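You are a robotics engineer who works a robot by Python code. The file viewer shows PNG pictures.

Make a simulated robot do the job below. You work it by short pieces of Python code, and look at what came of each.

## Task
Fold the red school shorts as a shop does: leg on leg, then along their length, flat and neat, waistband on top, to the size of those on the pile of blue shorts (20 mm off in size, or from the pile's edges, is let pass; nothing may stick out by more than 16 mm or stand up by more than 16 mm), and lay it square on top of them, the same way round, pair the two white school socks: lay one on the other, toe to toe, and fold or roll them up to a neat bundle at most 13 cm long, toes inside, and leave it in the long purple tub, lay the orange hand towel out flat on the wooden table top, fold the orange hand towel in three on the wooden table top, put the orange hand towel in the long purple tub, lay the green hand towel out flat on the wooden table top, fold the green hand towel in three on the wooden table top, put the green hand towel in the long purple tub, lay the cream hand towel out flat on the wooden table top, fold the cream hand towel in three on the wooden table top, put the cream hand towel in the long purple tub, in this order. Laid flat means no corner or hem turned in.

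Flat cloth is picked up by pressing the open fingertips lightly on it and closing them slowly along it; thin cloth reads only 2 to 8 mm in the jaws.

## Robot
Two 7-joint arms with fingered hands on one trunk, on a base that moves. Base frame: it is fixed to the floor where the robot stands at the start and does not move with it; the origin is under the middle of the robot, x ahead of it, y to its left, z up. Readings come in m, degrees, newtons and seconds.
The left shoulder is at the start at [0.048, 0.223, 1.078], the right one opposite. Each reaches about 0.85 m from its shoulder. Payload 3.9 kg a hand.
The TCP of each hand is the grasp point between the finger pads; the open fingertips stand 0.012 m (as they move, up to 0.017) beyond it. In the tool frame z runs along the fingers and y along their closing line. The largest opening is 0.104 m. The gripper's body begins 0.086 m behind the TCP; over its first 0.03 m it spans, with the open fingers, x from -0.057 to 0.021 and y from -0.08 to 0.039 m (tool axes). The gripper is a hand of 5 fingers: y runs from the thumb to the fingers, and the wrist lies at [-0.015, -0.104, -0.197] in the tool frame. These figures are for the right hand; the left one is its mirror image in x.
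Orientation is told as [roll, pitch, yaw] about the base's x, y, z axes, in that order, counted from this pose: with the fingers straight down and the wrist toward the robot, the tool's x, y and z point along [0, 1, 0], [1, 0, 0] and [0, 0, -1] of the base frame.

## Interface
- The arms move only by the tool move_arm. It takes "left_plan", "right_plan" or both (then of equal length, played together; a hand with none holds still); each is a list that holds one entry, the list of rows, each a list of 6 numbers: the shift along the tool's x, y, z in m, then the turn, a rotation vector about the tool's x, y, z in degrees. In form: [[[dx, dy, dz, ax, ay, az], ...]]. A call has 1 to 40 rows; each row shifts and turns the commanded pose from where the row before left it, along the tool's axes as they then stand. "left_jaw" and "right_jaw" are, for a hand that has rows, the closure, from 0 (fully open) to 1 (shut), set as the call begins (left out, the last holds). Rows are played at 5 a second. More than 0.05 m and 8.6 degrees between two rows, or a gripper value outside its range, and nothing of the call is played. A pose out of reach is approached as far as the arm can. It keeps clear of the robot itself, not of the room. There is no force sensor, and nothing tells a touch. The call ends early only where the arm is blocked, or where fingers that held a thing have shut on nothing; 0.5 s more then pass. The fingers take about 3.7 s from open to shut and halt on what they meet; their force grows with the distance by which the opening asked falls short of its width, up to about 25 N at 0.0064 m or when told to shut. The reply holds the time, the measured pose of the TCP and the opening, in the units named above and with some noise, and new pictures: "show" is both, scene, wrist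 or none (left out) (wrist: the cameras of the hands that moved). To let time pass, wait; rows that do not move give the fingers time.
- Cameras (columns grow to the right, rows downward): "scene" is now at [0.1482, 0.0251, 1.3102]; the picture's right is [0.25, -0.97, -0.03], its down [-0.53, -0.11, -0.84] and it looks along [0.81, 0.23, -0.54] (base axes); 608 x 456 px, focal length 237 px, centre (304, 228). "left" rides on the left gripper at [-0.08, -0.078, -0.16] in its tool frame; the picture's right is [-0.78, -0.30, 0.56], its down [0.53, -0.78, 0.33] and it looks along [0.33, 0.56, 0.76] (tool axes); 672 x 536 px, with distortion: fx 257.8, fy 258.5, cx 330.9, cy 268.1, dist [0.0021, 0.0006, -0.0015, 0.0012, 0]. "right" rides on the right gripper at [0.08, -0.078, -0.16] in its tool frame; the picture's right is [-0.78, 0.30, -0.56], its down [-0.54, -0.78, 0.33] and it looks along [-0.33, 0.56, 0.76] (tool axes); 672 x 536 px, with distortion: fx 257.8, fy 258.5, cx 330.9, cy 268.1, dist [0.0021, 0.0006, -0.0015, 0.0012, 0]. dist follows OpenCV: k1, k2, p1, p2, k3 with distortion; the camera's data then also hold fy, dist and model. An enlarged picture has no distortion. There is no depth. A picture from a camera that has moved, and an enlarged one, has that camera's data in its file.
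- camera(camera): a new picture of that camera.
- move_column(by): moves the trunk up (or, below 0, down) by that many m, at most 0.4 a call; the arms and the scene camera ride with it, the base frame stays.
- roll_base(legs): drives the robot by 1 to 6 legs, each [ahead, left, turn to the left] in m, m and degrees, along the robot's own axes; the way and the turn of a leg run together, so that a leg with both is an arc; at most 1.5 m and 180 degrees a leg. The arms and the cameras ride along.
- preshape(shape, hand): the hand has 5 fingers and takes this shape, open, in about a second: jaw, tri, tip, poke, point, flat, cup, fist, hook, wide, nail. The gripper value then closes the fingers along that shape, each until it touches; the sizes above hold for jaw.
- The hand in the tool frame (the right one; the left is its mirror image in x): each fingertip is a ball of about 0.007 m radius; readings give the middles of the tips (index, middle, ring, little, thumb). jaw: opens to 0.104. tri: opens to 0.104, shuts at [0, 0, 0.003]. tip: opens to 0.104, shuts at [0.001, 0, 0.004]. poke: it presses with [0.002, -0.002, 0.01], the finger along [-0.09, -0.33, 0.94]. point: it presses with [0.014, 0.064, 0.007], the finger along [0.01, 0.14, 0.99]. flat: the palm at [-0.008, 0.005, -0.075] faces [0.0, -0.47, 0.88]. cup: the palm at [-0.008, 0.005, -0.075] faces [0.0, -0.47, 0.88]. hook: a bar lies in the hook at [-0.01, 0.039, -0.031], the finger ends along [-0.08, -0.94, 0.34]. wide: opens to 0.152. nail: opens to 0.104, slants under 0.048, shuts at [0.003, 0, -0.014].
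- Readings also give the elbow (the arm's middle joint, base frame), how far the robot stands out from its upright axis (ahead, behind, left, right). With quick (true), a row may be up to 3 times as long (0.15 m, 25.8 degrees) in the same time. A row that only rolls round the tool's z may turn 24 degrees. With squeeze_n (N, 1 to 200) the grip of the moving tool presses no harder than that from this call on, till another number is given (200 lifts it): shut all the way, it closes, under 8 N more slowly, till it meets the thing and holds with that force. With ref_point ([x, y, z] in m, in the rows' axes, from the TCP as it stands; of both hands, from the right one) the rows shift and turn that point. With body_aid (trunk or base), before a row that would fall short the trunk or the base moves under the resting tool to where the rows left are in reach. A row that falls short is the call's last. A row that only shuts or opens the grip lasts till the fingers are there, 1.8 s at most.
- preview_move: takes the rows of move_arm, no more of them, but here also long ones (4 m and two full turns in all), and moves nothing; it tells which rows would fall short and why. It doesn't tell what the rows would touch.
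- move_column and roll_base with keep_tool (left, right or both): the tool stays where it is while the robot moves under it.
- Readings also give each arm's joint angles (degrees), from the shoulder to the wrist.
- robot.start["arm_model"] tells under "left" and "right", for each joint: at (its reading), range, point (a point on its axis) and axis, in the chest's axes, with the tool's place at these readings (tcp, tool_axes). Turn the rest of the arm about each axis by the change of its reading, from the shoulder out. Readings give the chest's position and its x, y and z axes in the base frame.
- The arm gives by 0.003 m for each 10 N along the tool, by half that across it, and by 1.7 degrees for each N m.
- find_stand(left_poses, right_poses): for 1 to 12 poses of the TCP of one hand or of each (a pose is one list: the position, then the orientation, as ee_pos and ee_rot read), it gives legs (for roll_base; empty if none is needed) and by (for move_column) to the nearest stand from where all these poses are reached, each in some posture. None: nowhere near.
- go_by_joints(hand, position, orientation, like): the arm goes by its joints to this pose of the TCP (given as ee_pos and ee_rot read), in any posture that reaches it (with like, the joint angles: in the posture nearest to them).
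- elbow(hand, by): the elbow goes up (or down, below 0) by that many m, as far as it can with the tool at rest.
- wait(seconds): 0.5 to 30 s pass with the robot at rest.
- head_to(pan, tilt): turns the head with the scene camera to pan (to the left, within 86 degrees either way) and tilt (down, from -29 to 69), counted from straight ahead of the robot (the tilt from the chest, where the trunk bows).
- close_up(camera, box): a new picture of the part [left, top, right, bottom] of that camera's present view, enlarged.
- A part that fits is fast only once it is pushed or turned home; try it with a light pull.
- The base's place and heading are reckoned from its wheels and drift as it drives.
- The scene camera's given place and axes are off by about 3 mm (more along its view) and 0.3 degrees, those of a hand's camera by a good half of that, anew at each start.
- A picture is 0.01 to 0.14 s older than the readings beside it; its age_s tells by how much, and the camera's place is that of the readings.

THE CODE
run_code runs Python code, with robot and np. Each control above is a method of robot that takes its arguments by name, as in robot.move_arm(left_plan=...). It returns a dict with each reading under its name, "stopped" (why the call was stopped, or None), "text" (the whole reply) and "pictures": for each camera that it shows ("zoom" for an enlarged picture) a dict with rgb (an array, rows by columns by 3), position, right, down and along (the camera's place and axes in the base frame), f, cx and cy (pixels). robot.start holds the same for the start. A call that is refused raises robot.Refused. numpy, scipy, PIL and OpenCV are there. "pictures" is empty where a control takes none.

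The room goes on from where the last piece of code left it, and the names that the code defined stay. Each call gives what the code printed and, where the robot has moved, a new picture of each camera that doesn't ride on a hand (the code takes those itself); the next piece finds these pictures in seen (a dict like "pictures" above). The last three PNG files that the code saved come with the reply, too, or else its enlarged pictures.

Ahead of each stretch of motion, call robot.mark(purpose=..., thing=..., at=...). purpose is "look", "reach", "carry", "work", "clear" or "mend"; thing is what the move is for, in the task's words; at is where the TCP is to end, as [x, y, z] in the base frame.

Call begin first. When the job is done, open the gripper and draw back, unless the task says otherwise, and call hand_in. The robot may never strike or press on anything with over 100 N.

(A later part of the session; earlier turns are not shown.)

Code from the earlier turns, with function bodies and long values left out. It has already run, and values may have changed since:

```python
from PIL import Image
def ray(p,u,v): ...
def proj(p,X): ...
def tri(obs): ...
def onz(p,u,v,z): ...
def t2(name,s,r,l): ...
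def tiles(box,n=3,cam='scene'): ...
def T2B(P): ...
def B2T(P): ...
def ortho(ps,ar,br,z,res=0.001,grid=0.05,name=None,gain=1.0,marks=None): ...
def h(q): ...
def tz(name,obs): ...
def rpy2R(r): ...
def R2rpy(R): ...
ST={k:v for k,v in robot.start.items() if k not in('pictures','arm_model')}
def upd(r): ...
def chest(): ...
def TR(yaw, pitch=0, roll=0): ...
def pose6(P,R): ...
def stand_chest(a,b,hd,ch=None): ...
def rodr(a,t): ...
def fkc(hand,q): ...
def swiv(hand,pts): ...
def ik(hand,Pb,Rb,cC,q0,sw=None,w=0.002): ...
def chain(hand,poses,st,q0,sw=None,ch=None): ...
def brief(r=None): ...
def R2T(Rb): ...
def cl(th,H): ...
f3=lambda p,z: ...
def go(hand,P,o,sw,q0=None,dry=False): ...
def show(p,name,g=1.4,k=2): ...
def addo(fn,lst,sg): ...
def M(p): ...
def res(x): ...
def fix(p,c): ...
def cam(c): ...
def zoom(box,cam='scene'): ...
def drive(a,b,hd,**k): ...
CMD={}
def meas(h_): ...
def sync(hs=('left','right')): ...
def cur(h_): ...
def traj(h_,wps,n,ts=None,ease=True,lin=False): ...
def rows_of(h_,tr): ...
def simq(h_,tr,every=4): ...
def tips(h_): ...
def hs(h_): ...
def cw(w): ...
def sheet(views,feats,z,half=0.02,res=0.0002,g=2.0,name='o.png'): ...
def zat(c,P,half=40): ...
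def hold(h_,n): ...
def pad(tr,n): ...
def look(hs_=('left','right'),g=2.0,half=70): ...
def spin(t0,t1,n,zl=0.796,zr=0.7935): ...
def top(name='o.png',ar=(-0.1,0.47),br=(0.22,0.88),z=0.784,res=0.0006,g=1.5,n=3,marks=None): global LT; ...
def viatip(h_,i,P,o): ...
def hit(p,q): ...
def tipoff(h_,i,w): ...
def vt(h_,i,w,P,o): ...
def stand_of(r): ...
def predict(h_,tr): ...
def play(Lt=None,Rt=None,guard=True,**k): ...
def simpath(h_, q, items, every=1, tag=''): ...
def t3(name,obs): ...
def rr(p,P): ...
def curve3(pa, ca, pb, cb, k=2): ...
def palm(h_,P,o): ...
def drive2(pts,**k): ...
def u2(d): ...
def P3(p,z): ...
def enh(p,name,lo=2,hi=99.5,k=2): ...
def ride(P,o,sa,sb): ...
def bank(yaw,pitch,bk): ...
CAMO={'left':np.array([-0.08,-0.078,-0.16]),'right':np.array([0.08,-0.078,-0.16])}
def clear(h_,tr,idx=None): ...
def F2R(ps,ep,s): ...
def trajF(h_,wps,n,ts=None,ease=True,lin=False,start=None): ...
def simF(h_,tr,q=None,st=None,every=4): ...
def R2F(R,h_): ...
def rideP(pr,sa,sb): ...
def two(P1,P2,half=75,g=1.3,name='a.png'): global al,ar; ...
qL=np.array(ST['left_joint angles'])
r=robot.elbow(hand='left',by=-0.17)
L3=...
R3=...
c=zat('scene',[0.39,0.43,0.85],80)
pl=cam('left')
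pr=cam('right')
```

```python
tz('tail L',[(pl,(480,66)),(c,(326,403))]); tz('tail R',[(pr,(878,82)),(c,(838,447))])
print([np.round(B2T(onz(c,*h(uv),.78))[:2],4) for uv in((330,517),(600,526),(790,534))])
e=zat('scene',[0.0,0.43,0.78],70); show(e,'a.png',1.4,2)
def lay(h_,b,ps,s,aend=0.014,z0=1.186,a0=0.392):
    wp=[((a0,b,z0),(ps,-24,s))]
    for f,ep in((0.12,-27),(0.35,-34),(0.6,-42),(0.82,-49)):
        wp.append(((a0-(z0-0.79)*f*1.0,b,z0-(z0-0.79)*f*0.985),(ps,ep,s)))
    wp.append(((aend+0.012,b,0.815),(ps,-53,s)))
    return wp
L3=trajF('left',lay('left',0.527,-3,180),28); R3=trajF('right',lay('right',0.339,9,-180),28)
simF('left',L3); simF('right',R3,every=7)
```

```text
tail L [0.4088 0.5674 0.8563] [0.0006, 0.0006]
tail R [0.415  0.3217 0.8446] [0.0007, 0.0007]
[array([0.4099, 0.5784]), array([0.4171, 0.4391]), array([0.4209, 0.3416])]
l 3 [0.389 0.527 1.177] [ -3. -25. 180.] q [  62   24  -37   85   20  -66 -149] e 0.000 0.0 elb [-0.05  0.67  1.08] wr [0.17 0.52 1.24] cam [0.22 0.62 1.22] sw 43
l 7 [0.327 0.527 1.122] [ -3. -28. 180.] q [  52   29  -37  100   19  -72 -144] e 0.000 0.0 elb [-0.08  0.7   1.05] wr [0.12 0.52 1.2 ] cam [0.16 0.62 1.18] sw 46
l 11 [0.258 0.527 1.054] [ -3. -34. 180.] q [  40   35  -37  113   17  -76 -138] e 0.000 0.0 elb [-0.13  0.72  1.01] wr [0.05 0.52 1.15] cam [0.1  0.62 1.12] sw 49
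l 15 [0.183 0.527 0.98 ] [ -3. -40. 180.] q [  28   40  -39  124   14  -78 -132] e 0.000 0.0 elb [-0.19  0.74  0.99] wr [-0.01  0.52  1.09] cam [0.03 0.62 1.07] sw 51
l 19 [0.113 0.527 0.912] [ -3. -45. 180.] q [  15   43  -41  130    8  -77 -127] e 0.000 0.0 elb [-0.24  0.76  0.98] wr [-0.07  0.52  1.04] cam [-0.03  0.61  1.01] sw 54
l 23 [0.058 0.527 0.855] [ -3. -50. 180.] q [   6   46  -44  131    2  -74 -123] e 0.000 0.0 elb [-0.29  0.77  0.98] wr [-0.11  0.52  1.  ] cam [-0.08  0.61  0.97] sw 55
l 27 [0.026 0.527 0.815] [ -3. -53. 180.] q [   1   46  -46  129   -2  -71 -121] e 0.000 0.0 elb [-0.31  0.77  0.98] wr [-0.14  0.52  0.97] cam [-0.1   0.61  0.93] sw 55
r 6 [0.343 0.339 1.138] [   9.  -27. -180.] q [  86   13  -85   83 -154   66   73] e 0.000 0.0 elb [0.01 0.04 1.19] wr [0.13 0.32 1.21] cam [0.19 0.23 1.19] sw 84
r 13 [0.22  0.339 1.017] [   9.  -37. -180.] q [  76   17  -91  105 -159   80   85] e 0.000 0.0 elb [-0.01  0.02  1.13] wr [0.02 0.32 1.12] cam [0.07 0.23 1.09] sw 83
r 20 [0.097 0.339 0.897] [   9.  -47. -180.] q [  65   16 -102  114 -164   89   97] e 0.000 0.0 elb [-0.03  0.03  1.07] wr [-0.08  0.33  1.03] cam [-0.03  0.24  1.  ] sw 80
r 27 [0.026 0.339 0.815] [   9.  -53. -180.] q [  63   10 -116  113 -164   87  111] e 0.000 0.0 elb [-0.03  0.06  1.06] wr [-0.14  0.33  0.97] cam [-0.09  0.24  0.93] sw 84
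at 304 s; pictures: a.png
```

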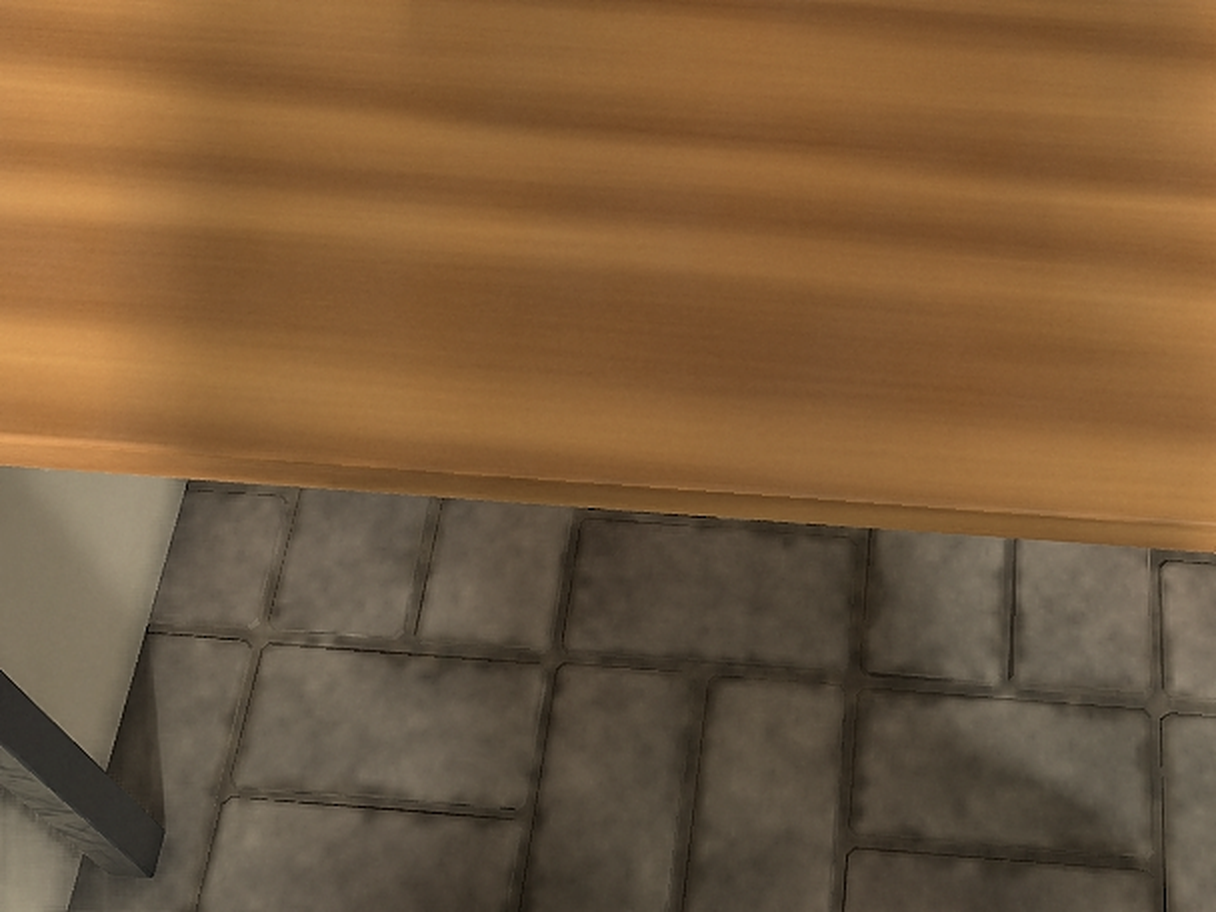

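```python
print([np.round(B2T(onz(e,*h(uv),.78))[:2],4) for uv in((300,464),(600,484),(900,504))])
def lay(h_,b,ps0,ps1,s,aend,z0=1.158,a0=0.394):
    wp=[((a0,b,z0),(ps0,-24,s))]; H=z0-0.79
    for f,ep in((0.12,-27),(0.35,-34),(0.6,-42),(0.82,-49)):
        wp.append(((a0-H*f,b,z0-H*f*0.97),(ps0+(ps1-ps0)*min(1,f/0.6),ep,s)))
    wp.append(((aend,b,0.812),(ps1,-53,s)))
    return wp
L3=trajF('left',lay('left',0.521,-2,5,180,0.032),26); R3=trajF('right',lay('right',0.333,9,9,-180,0.036),26)
simF('left',L3)
print(robot.preview_move(left_plan=[rows_of('left',L3)],right_plan=[rows_of('right',R3)])['text'][:600])
```

```text
[array([-0.0116,  0.5306]), array([-0.0087,  0.4321]), array([-0.0059,  0.3347])]
l 3 [0.394 0.521 1.167] [ -2. -24. 180.] q [  61   23  -38   84   18  -64 -147] e 0.000 0.0 elb [-0.05  0.66  1.08] wr [0.18 0.52 1.22] cam [0.22 0.61 1.21] sw 43
l 7 [0.338 0.521 1.103] [ -0. -28. 180.] q [  51   26  -38   97   14  -71 -141] e 0.000 0.0 elb [-0.08  0.68  1.04] wr [0.13 0.51 1.18] cam [0.17 0.6  1.16] sw 45
l 11 [0.259 0.521 1.027] [  2. -35. 180.] q [  39   30  -39  111   10  -79 -134] e 0.000 0.0 elb [-0.13  0.7   1.  ] wr [0.06 0.5  1.12] cam [0.09 0.59 1.1 ] sw 46
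l 15 [0.178 0.521 0.948] [  5. -42. 180.] q [  26   33  -42  121    5  -84 -127] e 0.000 0.0 elb [-0.19  0.71  0.97] wr [-0.01  0.49  1.07] cam [0.02 0.59 1.04] sw 47
l 19 [0.105 0.521 0.878] [  5. -48. 180.] q [  14   37  -45  125    1  -83 -121] e 0.000 0.0 elb [-0.24  0.73  0.96] wr [-0.07  0.49  1.02] cam [-0.04  0.59  0.98] sw 47
l 23 [0.05  0.521 0.828] [  5. -52. 180.] q [   6   39  -47  127   -4  -80 -117] e 0.000 0.0 elb [-0.28  0.74  0.96] wr [-0.11  0.49  0.98] cam [-0.09  0.59  0.94] sw 47
l 25 [0.032 0.521 0.812] [  5. -53. 180.] q [   3   40  -48  127   -6  -78 -116] e 0.000 0.0 elb [-0.3   0.74  0.96] wr [-0.13  0.49  0.97] cam [-0.11  0.59  0.93] sw 47
every row is in reach
left fingertips at the last pose, as now bent (base frame): [[0.45, 0.485, 0.803], [0.455, 0.471, 0.806], [0.457, 0.452, 0.811], [0.448, 0.433, 0.813], [0.454, 0.481, 0.817]]
right fingertips at the last pose, as now bent (base frame): [[0.489, 0.288, 0.806], [0.484, 0.302, 0.805], [0.475, 0.32, 0.811], [0.458, 0.33, 0.814], [0.49, 0.294, 0.819]]
at 304 s; pictures: scene
```

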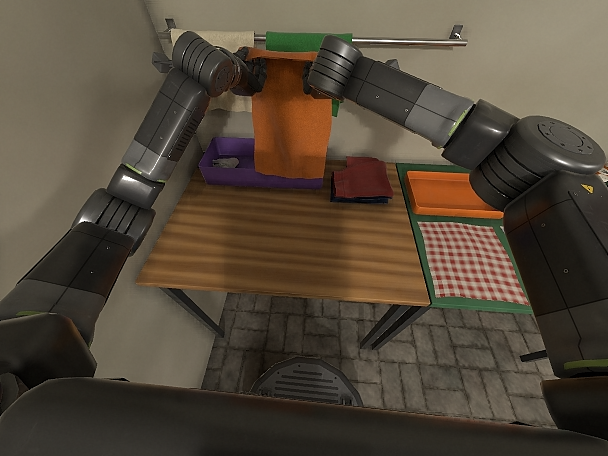

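```python
robot.mark(purpose='work',thing='orange hand towel',at=list(map(float,T2B([0.036,0.333,0.812]))))
L3=trajF('left',lay('left',0.521,-2,5,180,0.030,z0=1.150,a0=0.391),28); R3=trajF('right',lay('right',0.333,9,9,-180,0.036,z0=1.154,a0=0.397),28)
play(L3,R3)
top('o.png',ar=(-0.05,0.46),br=(0.26,0.62),z=0.784,res=0.0006,g=1.2)
two(B2T(meas('left')[0])+[0.05,0,0],B2T(meas('right')[0])+[0.05,0,0],half=170)
```

```text
t 311.2
l P [0.0314 0.5213 0.8116] dev mm [ 1.4  0.3 -0.4] ypr [-174.1  -74.     1.1] w 0.0 tipz [795.  799.7 804.3 806.2 809.5] q [   3   40  -48  127   -5  -78 -116] elb [-0.3   0.74  0.96]
r P [0.0353 0.3324 0.8132] dev mm [-0.7 -0.6  1.2] ypr [-171.6  -73.8   -0.5] w 0.0 tipz [800.6 797.8 805.4 808.6 814. ] q [  64   12 -115  112 -164   85  109] elb [-0.03  0.05  1.06]
at 311 s; pictures: scene, o.png, a.png
```

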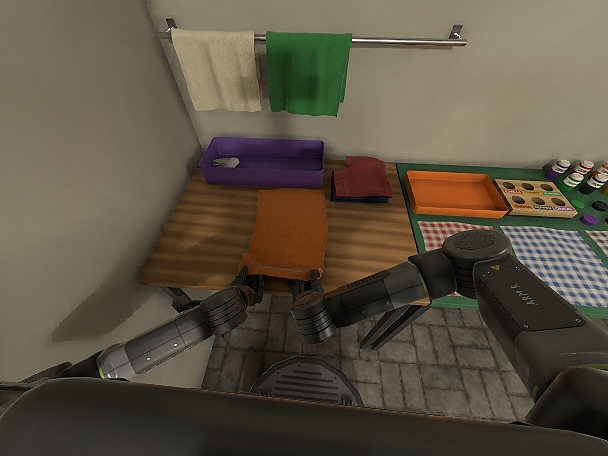

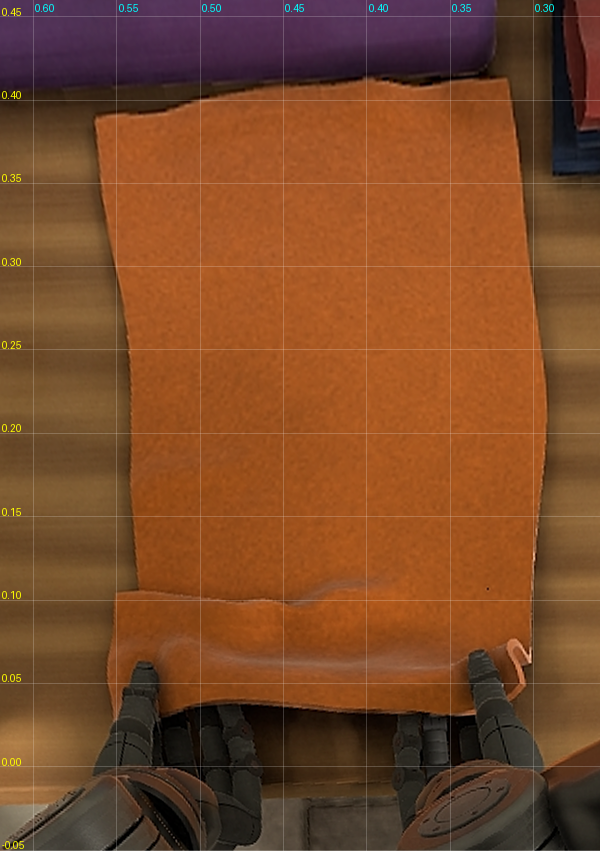

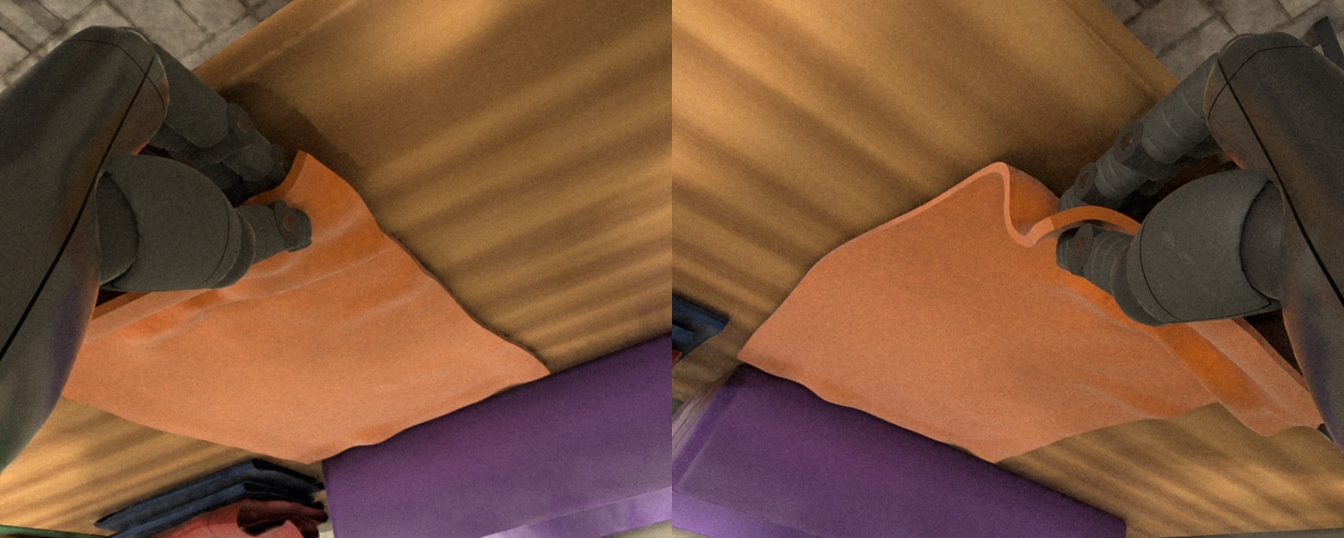

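```python
L3=trajF('left',[((0.030,0.521,0.862),(5,-50,180)),((0.010,0.521,0.838),(5,-52,180)),((0.004,0.521,0.808),(5,-54,180))],10,ts=[.4,.72,1])
R3=trajF('right',[((0.036,0.333,0.860),(9,-50,-180)),((0.018,0.333,0.838),(9,-52,-180)),((0.012,0.333,0.808),(9,-54,-180))],10,ts=[.4,.72,1])
play(L3,R3)
top('o.png',ar=(-0.05,0.46),br=(0.26,0.62),z=0.784,res=0.0006,g=1.2)
two(B2T(meas('left')[0])+[0.05,0,0],B2T(meas('right')[0])+[0.05,0,0],half=150)
```

```text
t 314.3
l P [0.0054 0.5207 0.8081] dev mm [ 1.4 -0.3  0.1] ypr [-174.6  -73.1    0.4] w 0.0 tipz [791.5 796.2 800.7 802.8 805.9] q [   0   41  -50  129   -8  -79 -114] elb [-0.31  0.75  0.96]
r P [0.0122 0.3323 0.8083] dev mm [ 0.2 -0.7  0.3] ypr [-170.6  -73.     0.5] w 0.0 tipz [795.7 792.8 800.4 803.6 809. ] q [  63   11 -117  114 -164   88  112] elb [-0.03  0.05  1.06]
at 314 s; pictures: scene, o.png, a.png
```

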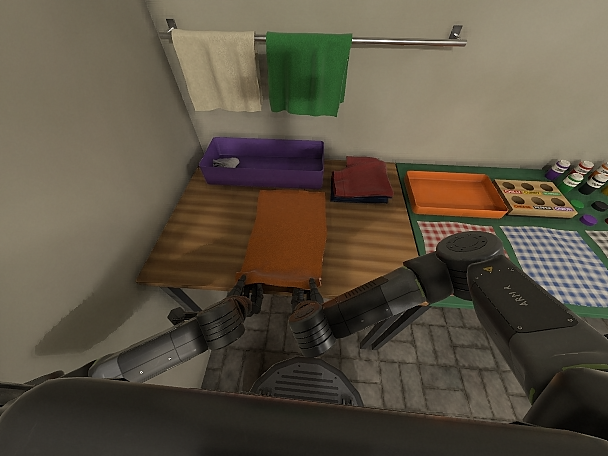

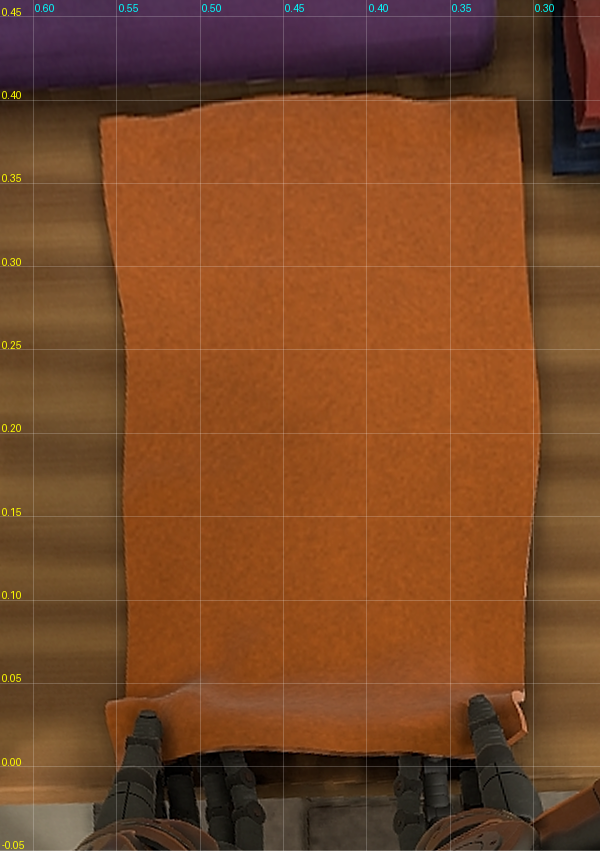

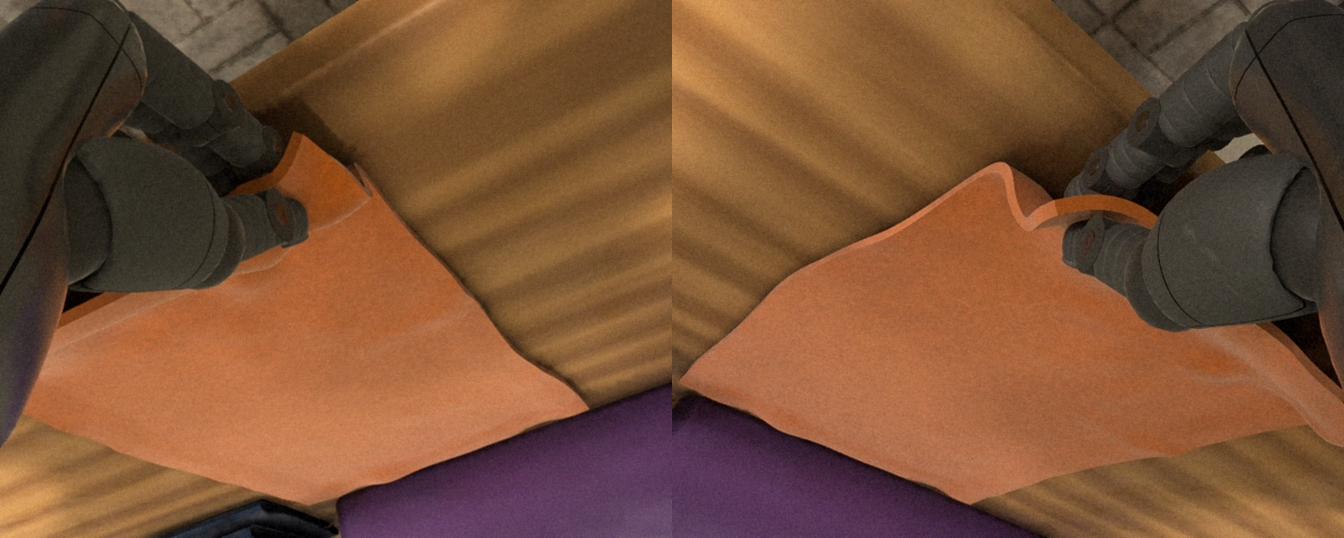

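```python
robot.mark(purpose='clear',thing='orange hand towel',at=list(map(float,T2B([-0.035,0.333,0.83]))))
L3=trajF('left',[((0.002,0.521,0.8135),None),((-0.020,0.521,0.812),None),((-0.042,0.521,0.818),None),((-0.045,0.521,0.84),None)],9,ts=[.35,.6,.82,1],ease=False)
R3=trajF('right',[((0.010,0.333,0.8135),None),((-0.014,0.333,0.812),None),((-0.036,0.333,0.818),None),((-0.039,0.333,0.84),None)],9,ts=[.35,.6,.82,1],ease=False)
simF('left',L3,every=9)
play(L3,R3,lj=cw(0.02),rj=cw(0.02))
top('o.png',ar=(-0.05,0.46),br=(0.26,0.62),z=0.784,res=0.0006,g=1.2)
two([0.02,0.52,0.79],[0.02,0.335,0.79],half=110)
```

```text
l 8 [-0.045  0.521  0.84 ] [  5. -54. 180.] q [  -5   44  -51  140  -13  -85 -112] e 0.000 0.0 elb [-0.34  0.76  0.97] wr [-0.2   0.49  1.  ] cam [-0.18  0.59  0.96] sw 43
t 316.7
l P [-0.0441  0.5208  0.8396] dev mm [ 0.9 -0.2 -0.4] ypr [-174.6  -73.1    0.5] w 0.0216 tipz [814.9 815.9 816.7 817.7 848.9] q [  -5   44  -52  140  -13  -86 -112] elb [-0.34  0.76  0.97]
r P [-0.0386  0.3328  0.8398] dev mm [ 0.4 -0.2 -0.2] ypr [-170.6  -72.9    0.5] w 0.0214 tipz [815.7 815.2 816.5 818.2 848.8] q [  64    7 -120  123 -162   98  119] elb [-0.03  0.08  1.06]
at 317 s; pictures: scene, o.png, a.png
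```

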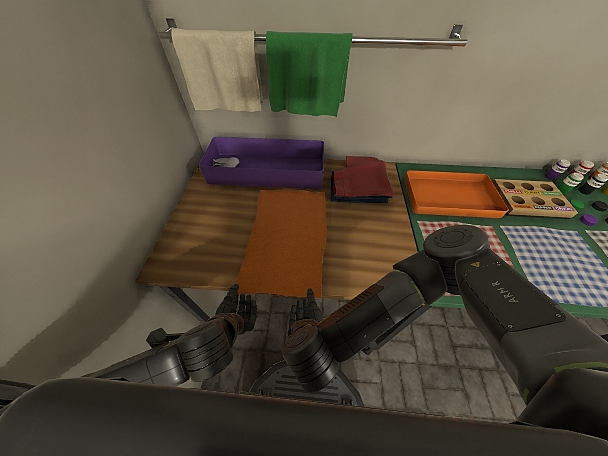

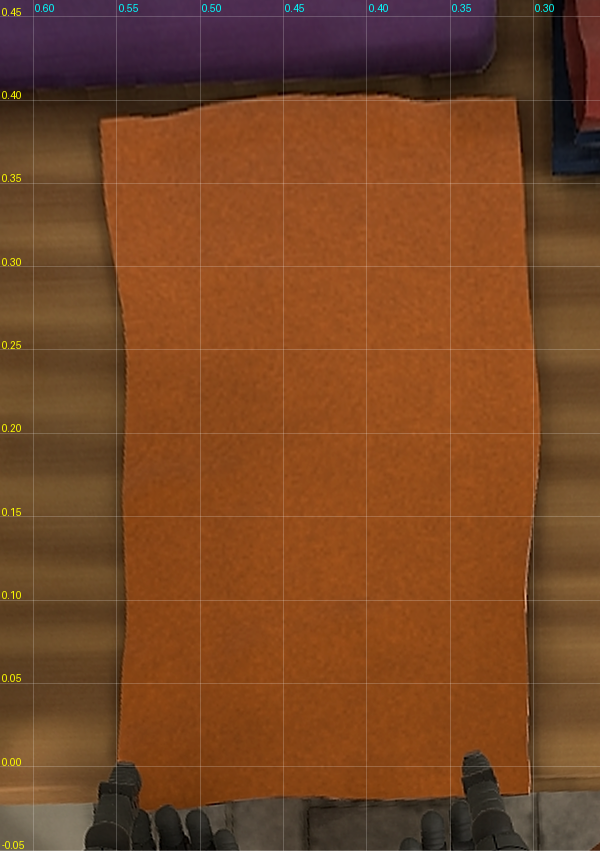

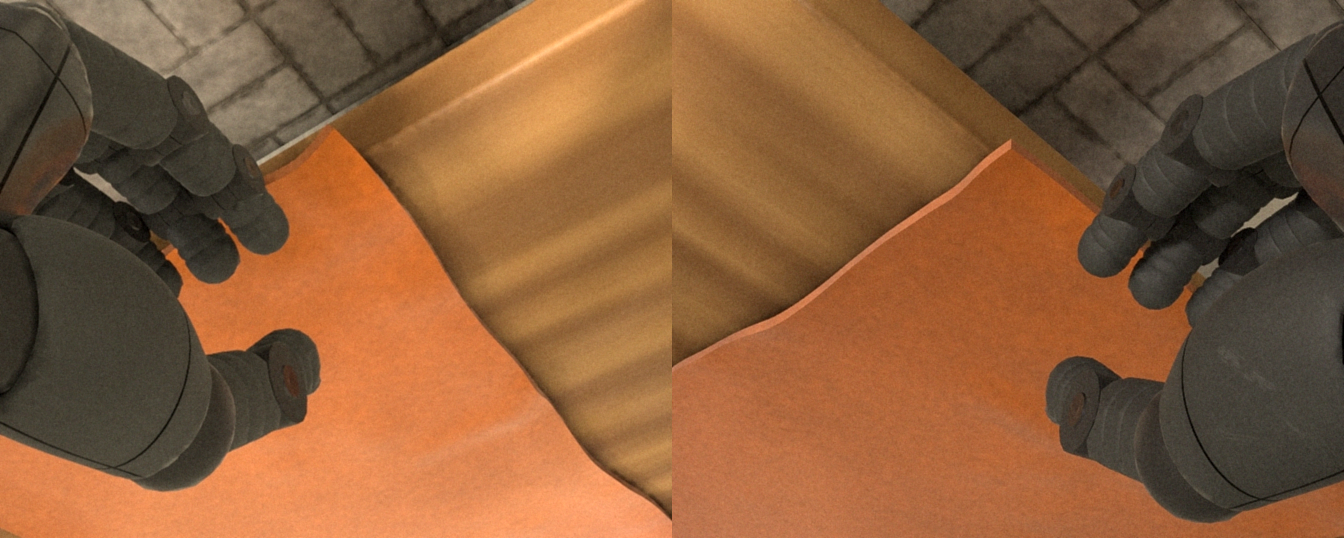

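```python
qR=np.array(ST['right_joint angles']); qL=np.array(ST['left_joint angles'])
oR=(5,0,5); oL=(-3,0,-5)
PR=np.array([0.262,0.324,0.845]); PL=np.array([0.251,0.524,0.845])
def jpath(h_,q0,q1,n=8):
    c,C=chest()
    for t in np.linspace(0,1,n+1)[1:]:
        q=q0*(1-t)+q1*t; p,R,pts,_=fkc(h_,q); p=c+C@p; R=C@R; pts=B2T(c+pts@C.T)
        print(h_[0],'%.2f'%t,'tcp',np.round(B2T(p),2),'cam',np.round(B2T(p+R@CAMO[h_]),2),'wr',np.round(pts[5],2),'elb',np.round(pts[3],2))
q1,e,er,pts,s_=ik('right',T2B(PR),TR(*oR),chest(),np.array([41,15,-40,70,20,-62,15.]),50); print(np.round(q1),e)
jpath('right',qR,q1)
Lt=trajF('left',[((-0.01,0.521,0.875),(3,-53,150)),((0.13,0.523,0.89),(0,-53,70)),(PL,TR(*oL))],26,ts=[.22,.6,1])
simF('left',Lt)
```

```text
[ 53.   9. -58.  69.  23. -66.  48.] 6.871513578563826e-08
r 0.12 tcp [-0.09  0.38  0.79] cam [-0.13  0.26  0.95] wr [-0.16  0.35  1.  ] elb [-0.03  0.08  1.06]
r 0.25 tcp [-0.13  0.45  0.8 ] cam [-0.12  0.3   0.93] wr [-0.11  0.37  1.01] elb [-0.03  0.08  1.05]
r 0.38 tcp [-0.13  0.53  0.87] cam [-0.11  0.35  0.93] wr [-0.06  0.38  1.02] elb [-0.04  0.08  1.05]
r 0.50 tcp [-0.04  0.59  0.96] cam [-0.09  0.4   0.96] wr [-0.02  0.38  1.03] elb [-0.04  0.08  1.04]
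r 0.62 tcp [0.1  0.58 1.02] cam [-0.03  0.44  1.  ] wr [0.03 0.37 1.04] elb [-0.04  0.07  1.04]
r 0.75 tcp [0.23 0.51 1.  ] cam [0.05 0.45 1.03] wr [0.08 0.35 1.05] elb [-0.05  0.07  1.03]
r 0.88 tcp [0.29 0.4  0.93] cam [0.13 0.42 1.03] wr [0.12 0.32 1.05] elb [-0.05  0.07  1.03]
r 1.00 tcp [0.26 0.32 0.85] cam [0.18 0.38 1.01] wr [0.16 0.28 1.04] elb [-0.05  0.07  1.02]
l 3 [-0.033  0.521  0.86 ] [  4. -53. 168.] q [  -5   40  -47  142  -10  -89 -106] e 0.000 0.0 elb [-0.33  0.75  0.96] wr [-0.19  0.49  1.02] cam [-0.18  0.58  0.97] sw 39
l 7 [-0.001  0.521  0.877] [  3. -53. 144.] q [ -2  31 -38 140  -5 -93 -95] e 0.000 0.0 elb [-0.32  0.7   0.93] wr [-0.15  0.48  1.04] cam [-0.17  0.56  0.97] sw 32
l 11 [0.071 0.522 0.887] [  1. -53. 103.] q [  7  13 -23 128  -1 -95 -76] e 0.000 0.0 elb [-0.27  0.61  0.9 ] wr [-0.06  0.48  1.07] cam [-0.1   0.5   0.98] sw 17
l 15 [0.146 0.523 0.889] [ -1. -53.  60.] q [ 18  -1  -7 112  -3 -92 -55] e 0.000 0.0 elb [-0.21  0.53  0.91] wr [0.04 0.5  1.08] cam [-0.    0.46  1.  ] sw 1
l 19 [0.202 0.524 0.874] [ -4. -53.  25.] q [ 26  -9   5  98  -4 -85 -36] e 0.000 0.0 elb [-0.17  0.5   0.93] wr [0.1  0.53 1.07] cam [0.09 0.45 1.01] sw -11
l 23 [0.239 0.524 0.853] [ -8. -53.  -0.] q [ 32 -12  15  86  -5 -79 -22] e 0.000 0.0 elb [-0.14  0.48  0.95] wr [0.14 0.55 1.05] cam [0.15 0.46 1.01] sw -18
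l 25 [0.251 0.524 0.845] [-10. -53.  -8.] q [ 34 -12  18  82  -4 -76 -17] e 0.000 0.0 elb [-0.13  0.48  0.95] wr [0.15 0.56 1.04] cam [0.17 0.46 1.01] sw -21
at 317 s; pictures: none, as the robot has not moved
```

```python
def mk(psm,epm,sm,Pm=(0.30,0.30,1.04)):
    return trajF('right',[((0.10,0.31,0.93),(15,-30,-175)),(Pm,(psm,epm,sm)),((0.30,0.315,0.96),(psm*0.55,-28,-45)),(PR,TR(*oR))],34,ts=[.25,.52,.76,1],ease=False)
for a_ in[(45,2,-120),(55,5,-120),(60,0,-130)]:
    Rt=mk(*a_); print(a_); simF('right',Rt,every=3)
    t=robot.preview_move(right_plan=[rows_of('right',Rt)])['text']; print(t[:300])
```

```text
(45, 2, -120)
r 2 [0.005 0.323 0.87 ] [  10.  -46. -179.] q [  73    8 -124  124 -164   96  123] e 0.000 0.0 elb [-0.01  0.07  1.11] wr [-0.17  0.31  1.  ] cam [-0.13  0.22  0.97] sw 94
r 5 [0.055 0.315 0.902] [  12.  -38. -177.] q [  90    2 -136  124 -164   88  138] e 0.000 0.0 elb [0.01 0.1  1.19] wr [-0.14  0.29  1.01] cam [-0.09  0.2   0.98] sw 118
r 8 [0.11  0.309 0.936] [  16.  -28. -174.] q [ 104   -7 -147  120 -164   80  156] e 0.003 2.2 elb [0.   0.15 1.27] wr [-0.1   0.28  1.02] cam [-0.04  0.19  0.98] sw 142
r 11 [0.19  0.305 0.981] [  26.  -15. -162.] q [ 112   -6 -147  112 -164   70  165] e 0.019 14.1 elb [-0.01  0.15  1.31] wr [-0.03  0.29  1.05] cam [0.05 0.16 0.97] sw 149
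r 14 [0.269 0.301 1.024] [  39.   -3. -141.] q [  34   24  -46   96 -164   17   63] e 0.000 0.0 elb [-0.14 -0.02  0.97] wr [0.08 0.19 1.02] cam [0.16 0.16 0.96] sw 44
r 17 [0.3  0.3  1.04] [  45.    2. -118.] q [  44   27  -54   89 -144    5   76] e 0.000 0.0 elb [-0.1  -0.04  1.01] wr [0.12 0.17 1.03] cam [0.18 0.17 0.95] sw 55
r 20 [0.3   0.304 1.02 ] [ 39.  -6. -90.] q [  37   17  -38   92 -147   27   93] e 0.000 0.0 elb [-0.12  0.01  0.97] wr [0.11 0.19 1.06] cam [0.14 0.21 0.96] sw 36
r 23 [0.3   0.312 0.983] [ 30. -20. -61.] q [  35    1  -25   90 -164   50  120] e 0.000 0.0 elb [-0.12  0.1   0.95] wr [0.12 0.24 1.09] cam [0.11 0.28 0.99] sw 15
r 26 [0.299 0.317 0.946] [ 23. -32. -36.] q [  49   10  -46   82 -164   56  172] e 0.000 0.0 elb [-0.07  0.06  1.01] wr [0.14 0.26 1.09] cam [0.12 0.33 1.02] sw 40
r 29 [0.288 0.32  0.906] [ 17. -41. -15.] q [  43   -1  -27   74 -164   64  172] e 0.007 6.6 elb [-0.08  0.11  0.99] wr [0.17 0.25 1.08] cam [0.14 0.37 1.03] sw 18
r 32 [0.269 0.323 0.861] [ 13. -50.   3.] q [  39   -8  -11   68 -164   65  172] e 0.016 15.7 elb [-0.1   0.15  0.97] wr [0.18 0.22 1.04] cam [0.17 0.38 1.02] sw 1
r 33 [0.262 0.324 0.845] [ 12. -53.   8.] q [  37  -10   -6   66 -164   65  172] e 0.019 18.5 elb [-0.11  0.16  0.97] wr [0.18 0.21 1.02] cam [0.18 0.38 1.01] sw -5
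right hand would fall short: row 9, 10, 11, 12, 13, 14, 15, 16, 17, 18, 19, 20, 21, 22, 23, 24, 28, 29, 30, 31, 32, 33, 34 (row 9: joint 3, 5 at its end (1 is at the shoulder); short by 0.022 m and 4.0 degrees; another posture of the arm reaches the last pose; with body_aid the robot looks for a pla
(55, 5, -120)
r 2 [0.005 0.323 0.87 ] [  10.  -46. -179.] q [  73    8 -123  124 -164   96  122] e 0.000 0.0 elb [-0.01  0.07  1.1 ] wr [-0.17  0.31  1.01] cam [-0.12  0.22  0.97] sw 93
r 5 [0.055 0.315 0.902] [  12.  -38. -177.] q [  89    3 -135  124 -164   88  137] e 0.000 0.0 elb [0.01 0.1  1.19] wr [-0.14  0.29  1.01] cam [-0.09  0.2   0.98] sw 117
r 8 [0.11  0.309 0.936] [  16.  -28. -174.] q [ 104   -7 -147  120 -164   80  156] e 0.003 2.3 elb [0.   0.15 1.27] wr [-0.1   0.28  1.02] cam [-0.04  0.19  0.98] sw 142
r 11 [0.19  0.305 0.981] [  30.  -14. -162.] q [ 112   -6 -147  112 -164   69  164] e 0.023 17.1 elb [-0.01  0.15  1.32] wr [-0.03  0.29  1.05] cam [0.06 0.16 0.97] sw 149
r 14 [0.269 0.301 1.024] [  47.   -0. -141.] q [  43   31  -59   92 -164    3   74] e 0.000 0.0 elb [-0.11 -0.06  1.01] wr [0.09 0.16 1.01] cam [0.18 0.14 0.95] sw 60
r 17 [0.3  0.3  1.04] [  55.    5. -118.] q [  57   33  -74   82 -152  -14   98] e 0.000 0.0 elb [-0.08 -0.06  1.06] wr [0.14 0.14 1.02] cam [0.21 0.16 0.94] sw 74
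r 20 [0.3   0.304 1.02 ] [ 48.  -4. -90.] q [  55   32  -66   88 -141    6  111] e 0.000 0.0 elb [-0.08 -0.06  1.05] wr [0.13 0.17 1.05] cam [0.15 0.19 0.95] sw 67
r 23 [0.3   0.312 0.983] [ 36. -20. -61.] q [  48   19  -49   89 -151   39  137] e 0.000 0.0 elb [-0.08  0.01  1.01] wr [0.13 0.21 1.09] cam [0.11 0.26 0.99] sw 47
r 26 [0.299 0.317 0.946] [ 27. -32. -36.] q [  46    9  -41   82 -159   55  161] e 0.000 0.0 elb [-0.07  0.06  1.  ] wr [0.15 0.25 1.09] cam [0.12 0.32 1.02] sw 34
r 29 [0.288 0.32  0.906] [ 20. -42. -15.] q [  44   -1  -28   74 -164   64  172] e 0.004 4.2 elb [-0.08  0.11  0.99] wr [0.17 0.25 1.08] cam [0.14 0.36 1.03] sw 19
r 32 [0.269 0.323 0.861] [ 14. -50.   3.] q [  39   -8  -11   68 -164   66  172] e 0.015 15.1 elb [-0.1   0.15  0.97] wr [0.18 0.22 1.04] cam [0.17 0.38 1.02] sw 1
r 33 [0.262 0.324 0.845] [ 12. -53.   8.] q [  37  -10   -6   66 -164   65  172] e 0.019 18.5 elb [-0.11  0.16  0.97] wr [0.18 0.21 1.02] cam [0.18 0.38 1.01] sw -5
right hand would fall short: row 9, 10, 11, 12, 13, 14, 15, 16, 17, 18, 19, 20, 21, 22, 23, 24, 30, 31, 32, 33, 34 (row 9: joint 3, 5 at its end (1 is at the shoulder); short by 0.021 m and 4.0 degrees; another posture of the arm reaches the last pose; with body_aid the robot looks for a place from 
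(60, 0, -130)
r 2 [0.005 0.323 0.87 ] [  10.  -46. -179.] q [  74    7 -124  124 -164   96  124] e 0.000 0.0 elb [-0.01  0.08  1.11] wr [-0.17  0.31  1.  ] cam [-0.13  0.22  0.97] sw 95
r 5 [0.055 0.315 0.902] [  12.  -37. -177.] q [  90    2 -136  124 -164   88  138] e 0.000 0.0 elb [0.01 0.1  1.19] wr [-0.14  0.29  1.01] cam [-0.09  0.2   0.98] sw 118
r 8 [0.11  0.309 0.936] [  16.  -28. -174.] q [ 104   -7 -147  120 -164   80  156] e 0.003 2.2 elb [0.   0.15 1.27] wr [-0.1   0.28  1.02] cam [-0.04  0.19  0.98] sw 142
r 11 [0.19  0.305 0.981] [  31.  -16. -165.] q [ 114   -5 -147  113 -164   66  160] e 0.023 17.5 elb [-0.01  0.14  1.33] wr [-0.02  0.29  1.06] cam [0.07 0.15 0.98] sw 149
r 14 [0.269 0.301 1.024] [  51.   -5. -148.] q [  53   36  -71   91 -157    0   69] e 0.000 0.0 elb [-0.09 -0.08  1.05] wr [0.11 0.15 1.02] cam [0.2  0.13 0.97] sw 72
r 17 [0.3  0.3  1.04] [  60.   -0. -128.] q [  69   35  -89   79 -150  -19   94] e 0.000 0.0 elb [-0.06 -0.07  1.11] wr [0.16 0.13 1.03] cam [0.23 0.14 0.96] sw 88
r 20 [0.3   0.304 1.02 ] [ 53.  -8. -98.] q [  68   35  -83   87 -136    0  109] e 0.000 0.0 elb [-0.06 -0.07  1.11] wr [0.14 0.15 1.06] cam [0.17 0.17 0.96] sw 82
r 23 [0.3   0.312 0.983] [ 40. -21. -63.] q [  55   25  -60   88 -144   33  140] e 0.000 0.0 elb [-0.06 -0.02  1.05] wr [0.13 0.21 1.09] cam [0.12 0.25 0.99] sw 59
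r 26 [0.299 0.317 0.946] [ 30. -32. -36.] q [  52   14  -50   82 -153   51  166] e 0.000 0.0 elb [-0.06  0.03  1.02] wr [0.15 0.24 1.09] cam [0.12 0.31 1.02] sw 46
r 29 [0.288 0.32  0.906] [ 21. -41. -14.] q [  43   -1  -28   75 -164   64  172] e 0.003 3.4 elb [-0.09  0.11  0.98] wr [0.17 0.25 1.08] cam [0.14 0.36 1.03] sw 19
r 32 [0.269 0.323 0.861] [ 14. -50.   3.] q [  39   -8  -11   68 -164   66  172] e 0.015 14.9 elb [-0.1   0.15  0.97] wr [0.18 0.22 1.04] cam [0.17 0.38 1.02] sw 1
r 33 [0.262 0.324 0.845] [ 12. -53.   8.] q [  37  -10   -6   66 -164   65  172] e 0.019 18.5 elb [-0.11  0.16  0.97] wr [0.18 0.21 1.02] cam [0.18 0.38 1.01] sw -5
right hand would fall short: row 9, 10, 11, 12, 13, 14, 15, 16, 17, 18, 19, 20, 21, 22, 23, 24, 30, 31, 32, 33, 34 (row 9: joint 3, 5 at its end (1 is at the shoulder); short by 0.021 m and 4.0 degrees; another posture of the arm reaches the last pose; with body_aid the robot looks for a place from
at 317 s; pictures: scene
```

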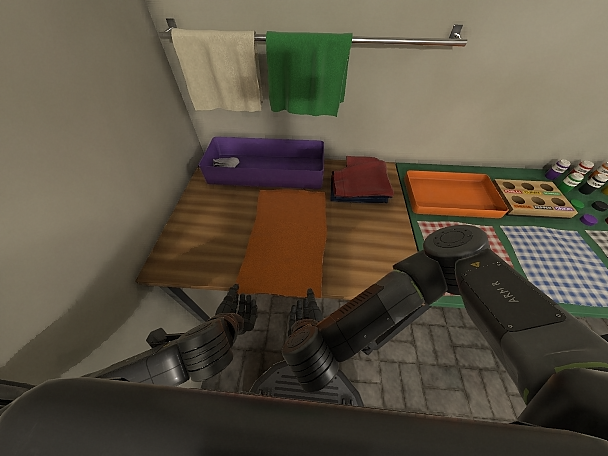

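```python
Rt=trajF('right',[((0.02,0.315,0.885),(9,-53,-180)),((0.20,0.25,0.97),(9,-44,-180))],14,ts=[.3,1])
Lt=trajF('left',[((-0.01,0.525,0.875),(3,-53,155)),((0.09,0.56,0.885),(0,-53,80))],14,ts=[.35,1])
qm=simF('right',Rt,every=7); ql=simF('left',Lt,every=7)
print(robot.preview_move(left_plan=[rows_of('left',Lt)],right_plan=[rows_of('right',Rt)])['text'][:100])
jpath('right',qm,q1)
```

```text
r 6 [0.066 0.3   0.912] [   9.  -52. -180.] q [  78   19 -111  125 -152   87  108] e 0.000 0.0 elb [-0.01  0.01  1.14] wr [-0.1   0.29  1.06] cam [-0.06  0.2   1.03] sw 94
r 13 [0.2  0.25 0.97] [   9.  -44. -180.] q [  87   30 -108  113 -150   68   94] e 0.000 0.0 elb [-0.03 -0.05  1.19] wr [0.02 0.24 1.1 ] cam [0.07 0.15 1.07] sw 100
l 6 [0.009 0.529 0.879] [  2. -53. 141.] q [ -1  31 -35 139  -2 -92 -94] e 0.000 0.0 elb [-0.32  0.7   0.93] wr [-0.14  0.49  1.04] cam [-0.16  0.56  0.97] sw 33
l 13 [0.09  0.56  0.885] [  0. -53.  80.] q [  8  10 -10 125   4 -94 -66] e 0.000 0.0 elb [-0.26  0.6   0.9 ] wr [-0.03  0.53  1.07] cam [-0.07  0.51  0.98] sw 13
every row is in reach
left fingertips at the last pose, as now bent (base frame): [[0.506, 0.515, 0.
r 0.12 tcp [0.16 0.33 0.93] cam [0.07 0.19 1.03] wr [0.04 0.25 1.1 ] elb [-0.02 -0.03  1.17]
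r 0.25 tcp [0.13 0.41 0.95] cam [0.07 0.24 1.  ] wr [0.06 0.27 1.1 ] elb [-0.02 -0.02  1.15]
r 0.38 tcp [0.14 0.47 1.  ] cam [0.06 0.29 1.  ] wr [0.08 0.28 1.1 ] elb [-0.02 -0.    1.13]
r 0.50 tcp [0.19 0.49 1.07] cam [0.07 0.34 1.01] wr [0.1  0.29 1.1 ] elb [-0.02  0.01  1.11]
r 0.62 tcp [0.26 0.46 1.09] cam [0.09 0.38 1.04] wr [0.11 0.29 1.09] elb [-0.03  0.02  1.09]
r 0.75 tcp [0.32 0.4  1.04] cam [0.13 0.39 1.05] wr [0.13 0.29 1.08] elb [-0.03  0.04  1.06]
r 0.88 tcp [0.33 0.35 0.94] cam [0.16 0.39 1.04] wr [0.15 0.29 1.06] elb [-0.04  0.05  1.04]
r 1.00 tcp [0.26 0.32 0.85] cam [0.18 0.38 1.01] wr [0.16 0.28 1.04] elb [-0.05  0.07  1.02]
at 317 s; pictures: scene
```

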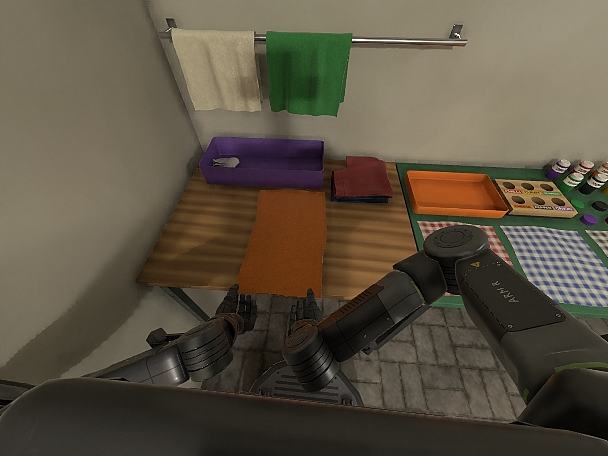

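```python
robot.mark(purpose='reach',thing='orange hand towel',at=list(map(float,T2B([0.262,0.324,0.795]))))
Rt=trajF('right',[((0.02,0.305,0.885),(9,-53,-180)),((0.20,0.19,0.96),(9,-44,-180))],12,ts=[.3,1])
Lt=trajF('left',[((-0.015,0.525,0.872),(3,-53,160)),((0.05,0.56,0.885),(0,-53,100))],12,ts=[.35,1])
play(Lt,Rt,lj=cw(0.052),rj=cw(0.052))
qm=np.array(ST['right_joint angles']); PR=np.array([0.262,0.30,0.87])
q1,e,er,pts,s_=ik('right',T2B(PR),TR(*oR),chest(),np.array([41,15,-40,70,20,-62,15.]),50); print(np.round(q1),e)
jpath('right',qm,q1)
```

```text
t 320.5
l P [0.0507 0.5599 0.8846] dev mm [ 0.7 -0.1 -0.4] ypr [-72.3 -34.5  45.8] w 0.0511 tipz [852.7 863.7 875.7 890.1 894.7] q [  2  19 -16 133   5 -93 -76] elb [-0.3   0.65  0.9 ]
r P [0.2006 0.1904 0.9601] dev mm [0.6 0.4 0.1] ypr [-170.8  -83.     0.4] w 0.0508 tipz [920.  919.4 919.9 919.9 985.8] q [  89   40 -113  116 -153   62   92] elb [-0.05 -0.1   1.2 ]
[ 54.  12. -56.  74.  25. -69.  47.] 7.284554241426629e-08
r 0.12 tcp [0.17 0.27 0.93] cam [0.08 0.13 1.02] wr [0.04 0.2  1.09] elb [-0.04 -0.08  1.18]
r 0.25 tcp [0.15 0.36 0.95] cam [0.08 0.19 1.  ] wr [0.06 0.22 1.1 ] elb [-0.04 -0.06  1.16]
r 0.38 tcp [0.16 0.43 1.01] cam [0.07 0.25 0.99] wr [0.08 0.24 1.1 ] elb [-0.03 -0.04  1.14]
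r 0.50 tcp [0.21 0.44 1.08] cam [0.08 0.31 1.01] wr [0.1  0.25 1.1 ] elb [-0.03 -0.03  1.12]
r 0.62 tcp [0.28 0.41 1.1 ] cam [0.1  0.35 1.04] wr [0.11 0.26 1.1 ] elb [-0.03 -0.01  1.09]
r 0.75 tcp [0.33 0.35 1.06] cam [0.14 0.36 1.06] wr [0.13 0.26 1.09] elb [-0.04  0.01  1.07]
r 0.88 tcp [0.33 0.31 0.96] cam [0.17 0.36 1.06] wr [0.15 0.26 1.08] elb [-0.04  0.03  1.05]
r 1.00 tcp [0.26 0.3  0.87] cam [0.18 0.36 1.04] wr [0.16 0.26 1.07] elb [-0.05  0.05  1.03]
at 321 s; pictures: scene
```

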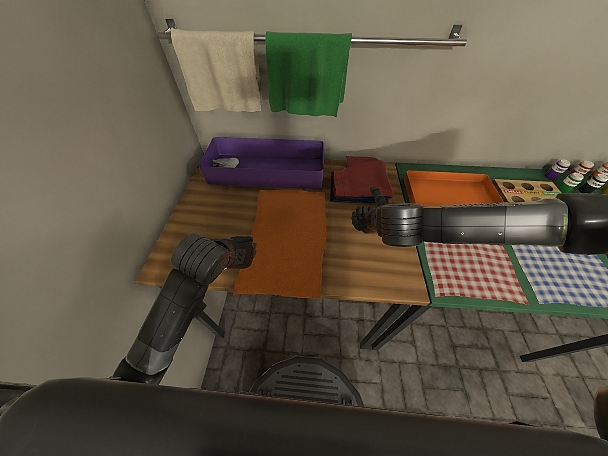

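```python
r=go('right',PR,oR,50,q0=q1); print(r['stopped'] if r else None); sync(); hs('right')
top('o.png',ar=(-0.05,0.46),br=(0.26,0.62),z=0.784,res=0.0006,g=1.2)
GL=np.array([0.253,0.522]); GR=np.array([0.262,0.323])
Lt=trajF('left',[((0.16,0.545,0.875),(-4,-53,45)),(P3(GL,0.825),TR(*oL)),(P3(GL,0.7945),None)],19,ts=[.4,.84,1])
Rt=trajF('right',[(P3(GR+[0,-0.004],0.835),None),(P3(GR,0.822),None),(P3(GR,0.7945),None)],19,ts=[.6,.84,1])
play(Lt,Rt,dry=True)
```

```text
right [ 54.  12. -56.  74.  25. -69.  47.] 0.0 0.0 [-0.0523  0.0466  1.0285]
None
r P [0.2618 0.3006 0.8708] dev mm [0. 0. 0.] ypr [ 4.9 -0.1  5. ] w 0.0511 tipz [860.4 859.3 859.9 872.6 861.1] q [ 53  12 -54  75  24 -70  45] elb [-0.06  0.05  1.02]
left max step 0.017 m 7.9 deg
right max step 0.007 m 0.0 deg
every row is in reach
  l 3 [  9  10 -11 124   5 -93 -66] e 0.000 elb [-0.26  0.6   0.9 ] wr [-0.02  0.53  1.07]
  l 7 [ 18   0  -1 109   2 -90 -49] e 0.000 elb [-0.2   0.54  0.91] wr [0.05 0.54 1.07]
  l 11 [ 28  -8   9  92  -2 -82 -29] e 0.000 elb [-0.16  0.5   0.93] wr [0.12 0.55 1.05]
  l 15 [ 32 -11  16  79  -3 -73 -16] e 0.000 elb [-0.14  0.49  0.95] wr [0.15 0.56 1.02]
  l 19 [ 31 -10  17  76  -2 -68 -17] e 0.000 elb [-0.14  0.49  0.95] wr [0.15 0.56 0.99]
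  r 3 [ 52  10 -55  73  23 -69  46] e 0.000 elb [-0.06  0.06  1.02] wr [0.16 0.27 1.06]
  r 7 [ 52   9 -55  71  22 -67  46] e 0.000 elb [-0.06  0.06  1.02] wr [0.16 0.27 1.04]
  r 11 [ 51   8 -56  68  21 -65  47] e 0.000 elb [-0.06  0.07  1.01] wr [0.16 0.28 1.03]
  r 15 [ 50   7 -56  66  21 -63  47] e 0.000 elb [-0.06  0.08  1.01] wr [0.16 0.28 1.02]
  r 19 [ 49   6 -57  62  19 -59  47] e 0.000 elb [-0.07  0.08  1.  ] wr [0.16 0.28 0.99]
at 326 s; pictures: scene, o.png
```

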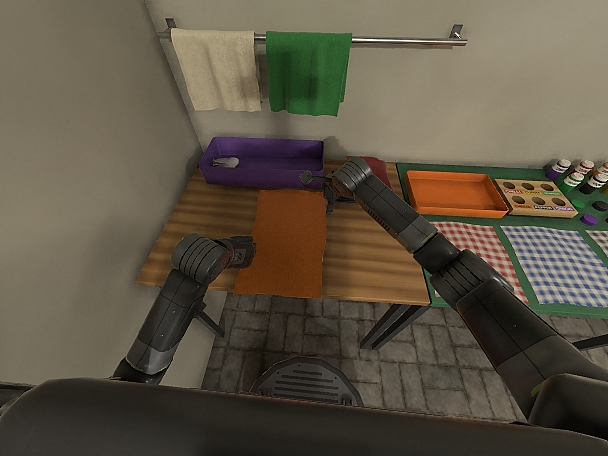

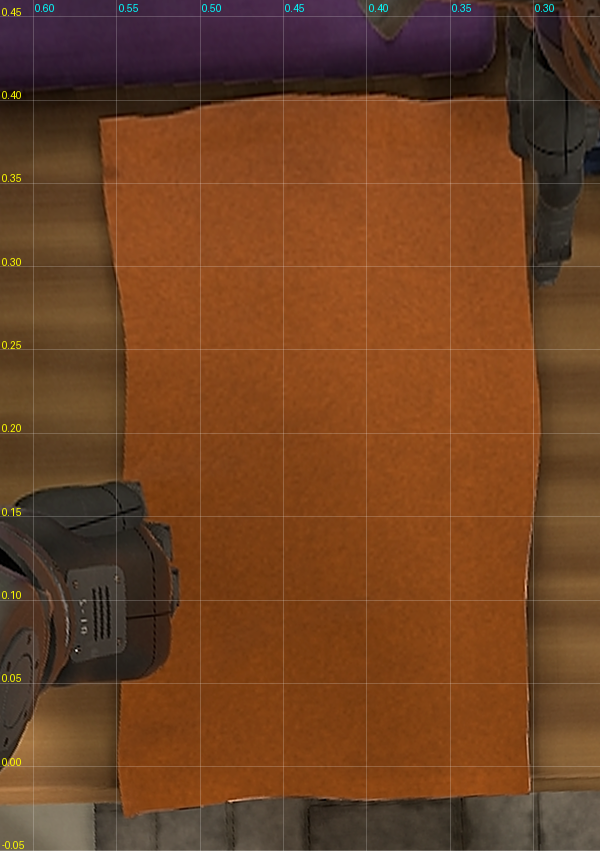

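```python
GL=np.array([0.249,0.521]); GR=np.array([0.262,0.324])
Lt=trajF('left',[((0.16,0.545,0.875),(-4,-53,45)),(P3(GL,0.825),TR(*oL)),(P3(GL,0.7935),None)],19,ts=[.4,.82,1])
Rt=trajF('right',[(P3(GR+[0,-0.004],0.835),None),(P3(GR,0.822),None),(P3(GR,0.7935),None)],19,ts=[.6,.82,1])
play(Lt,Rt)
two(P3(GL,0.79),P3(GR,0.79),half=110)
```

```text
t 330.1
l P [0.2493 0.5207 0.7947] dev mm [ 0.3 -0.3  1.2] ypr [-3.2  0.3 -5.1] w 0.0513 tipz [784.3 783.3 785.9 796.6 784.3] q [ 30  12 -14  77  17 -65  10] elb [-0.15  0.61  0.94]
r P [0.2628 0.3239 0.7948] dev mm [ 0.8 -0.1  1.3] ypr [5.  0.1 5. ] w 0.0511 tipz [784.5 784.2 784.  796.7 785. ] q [ 49   6 -57  62  19 -59  47] elb [-0.07  0.08  1.  ]
at 330 s; pictures: scene, a.png
```

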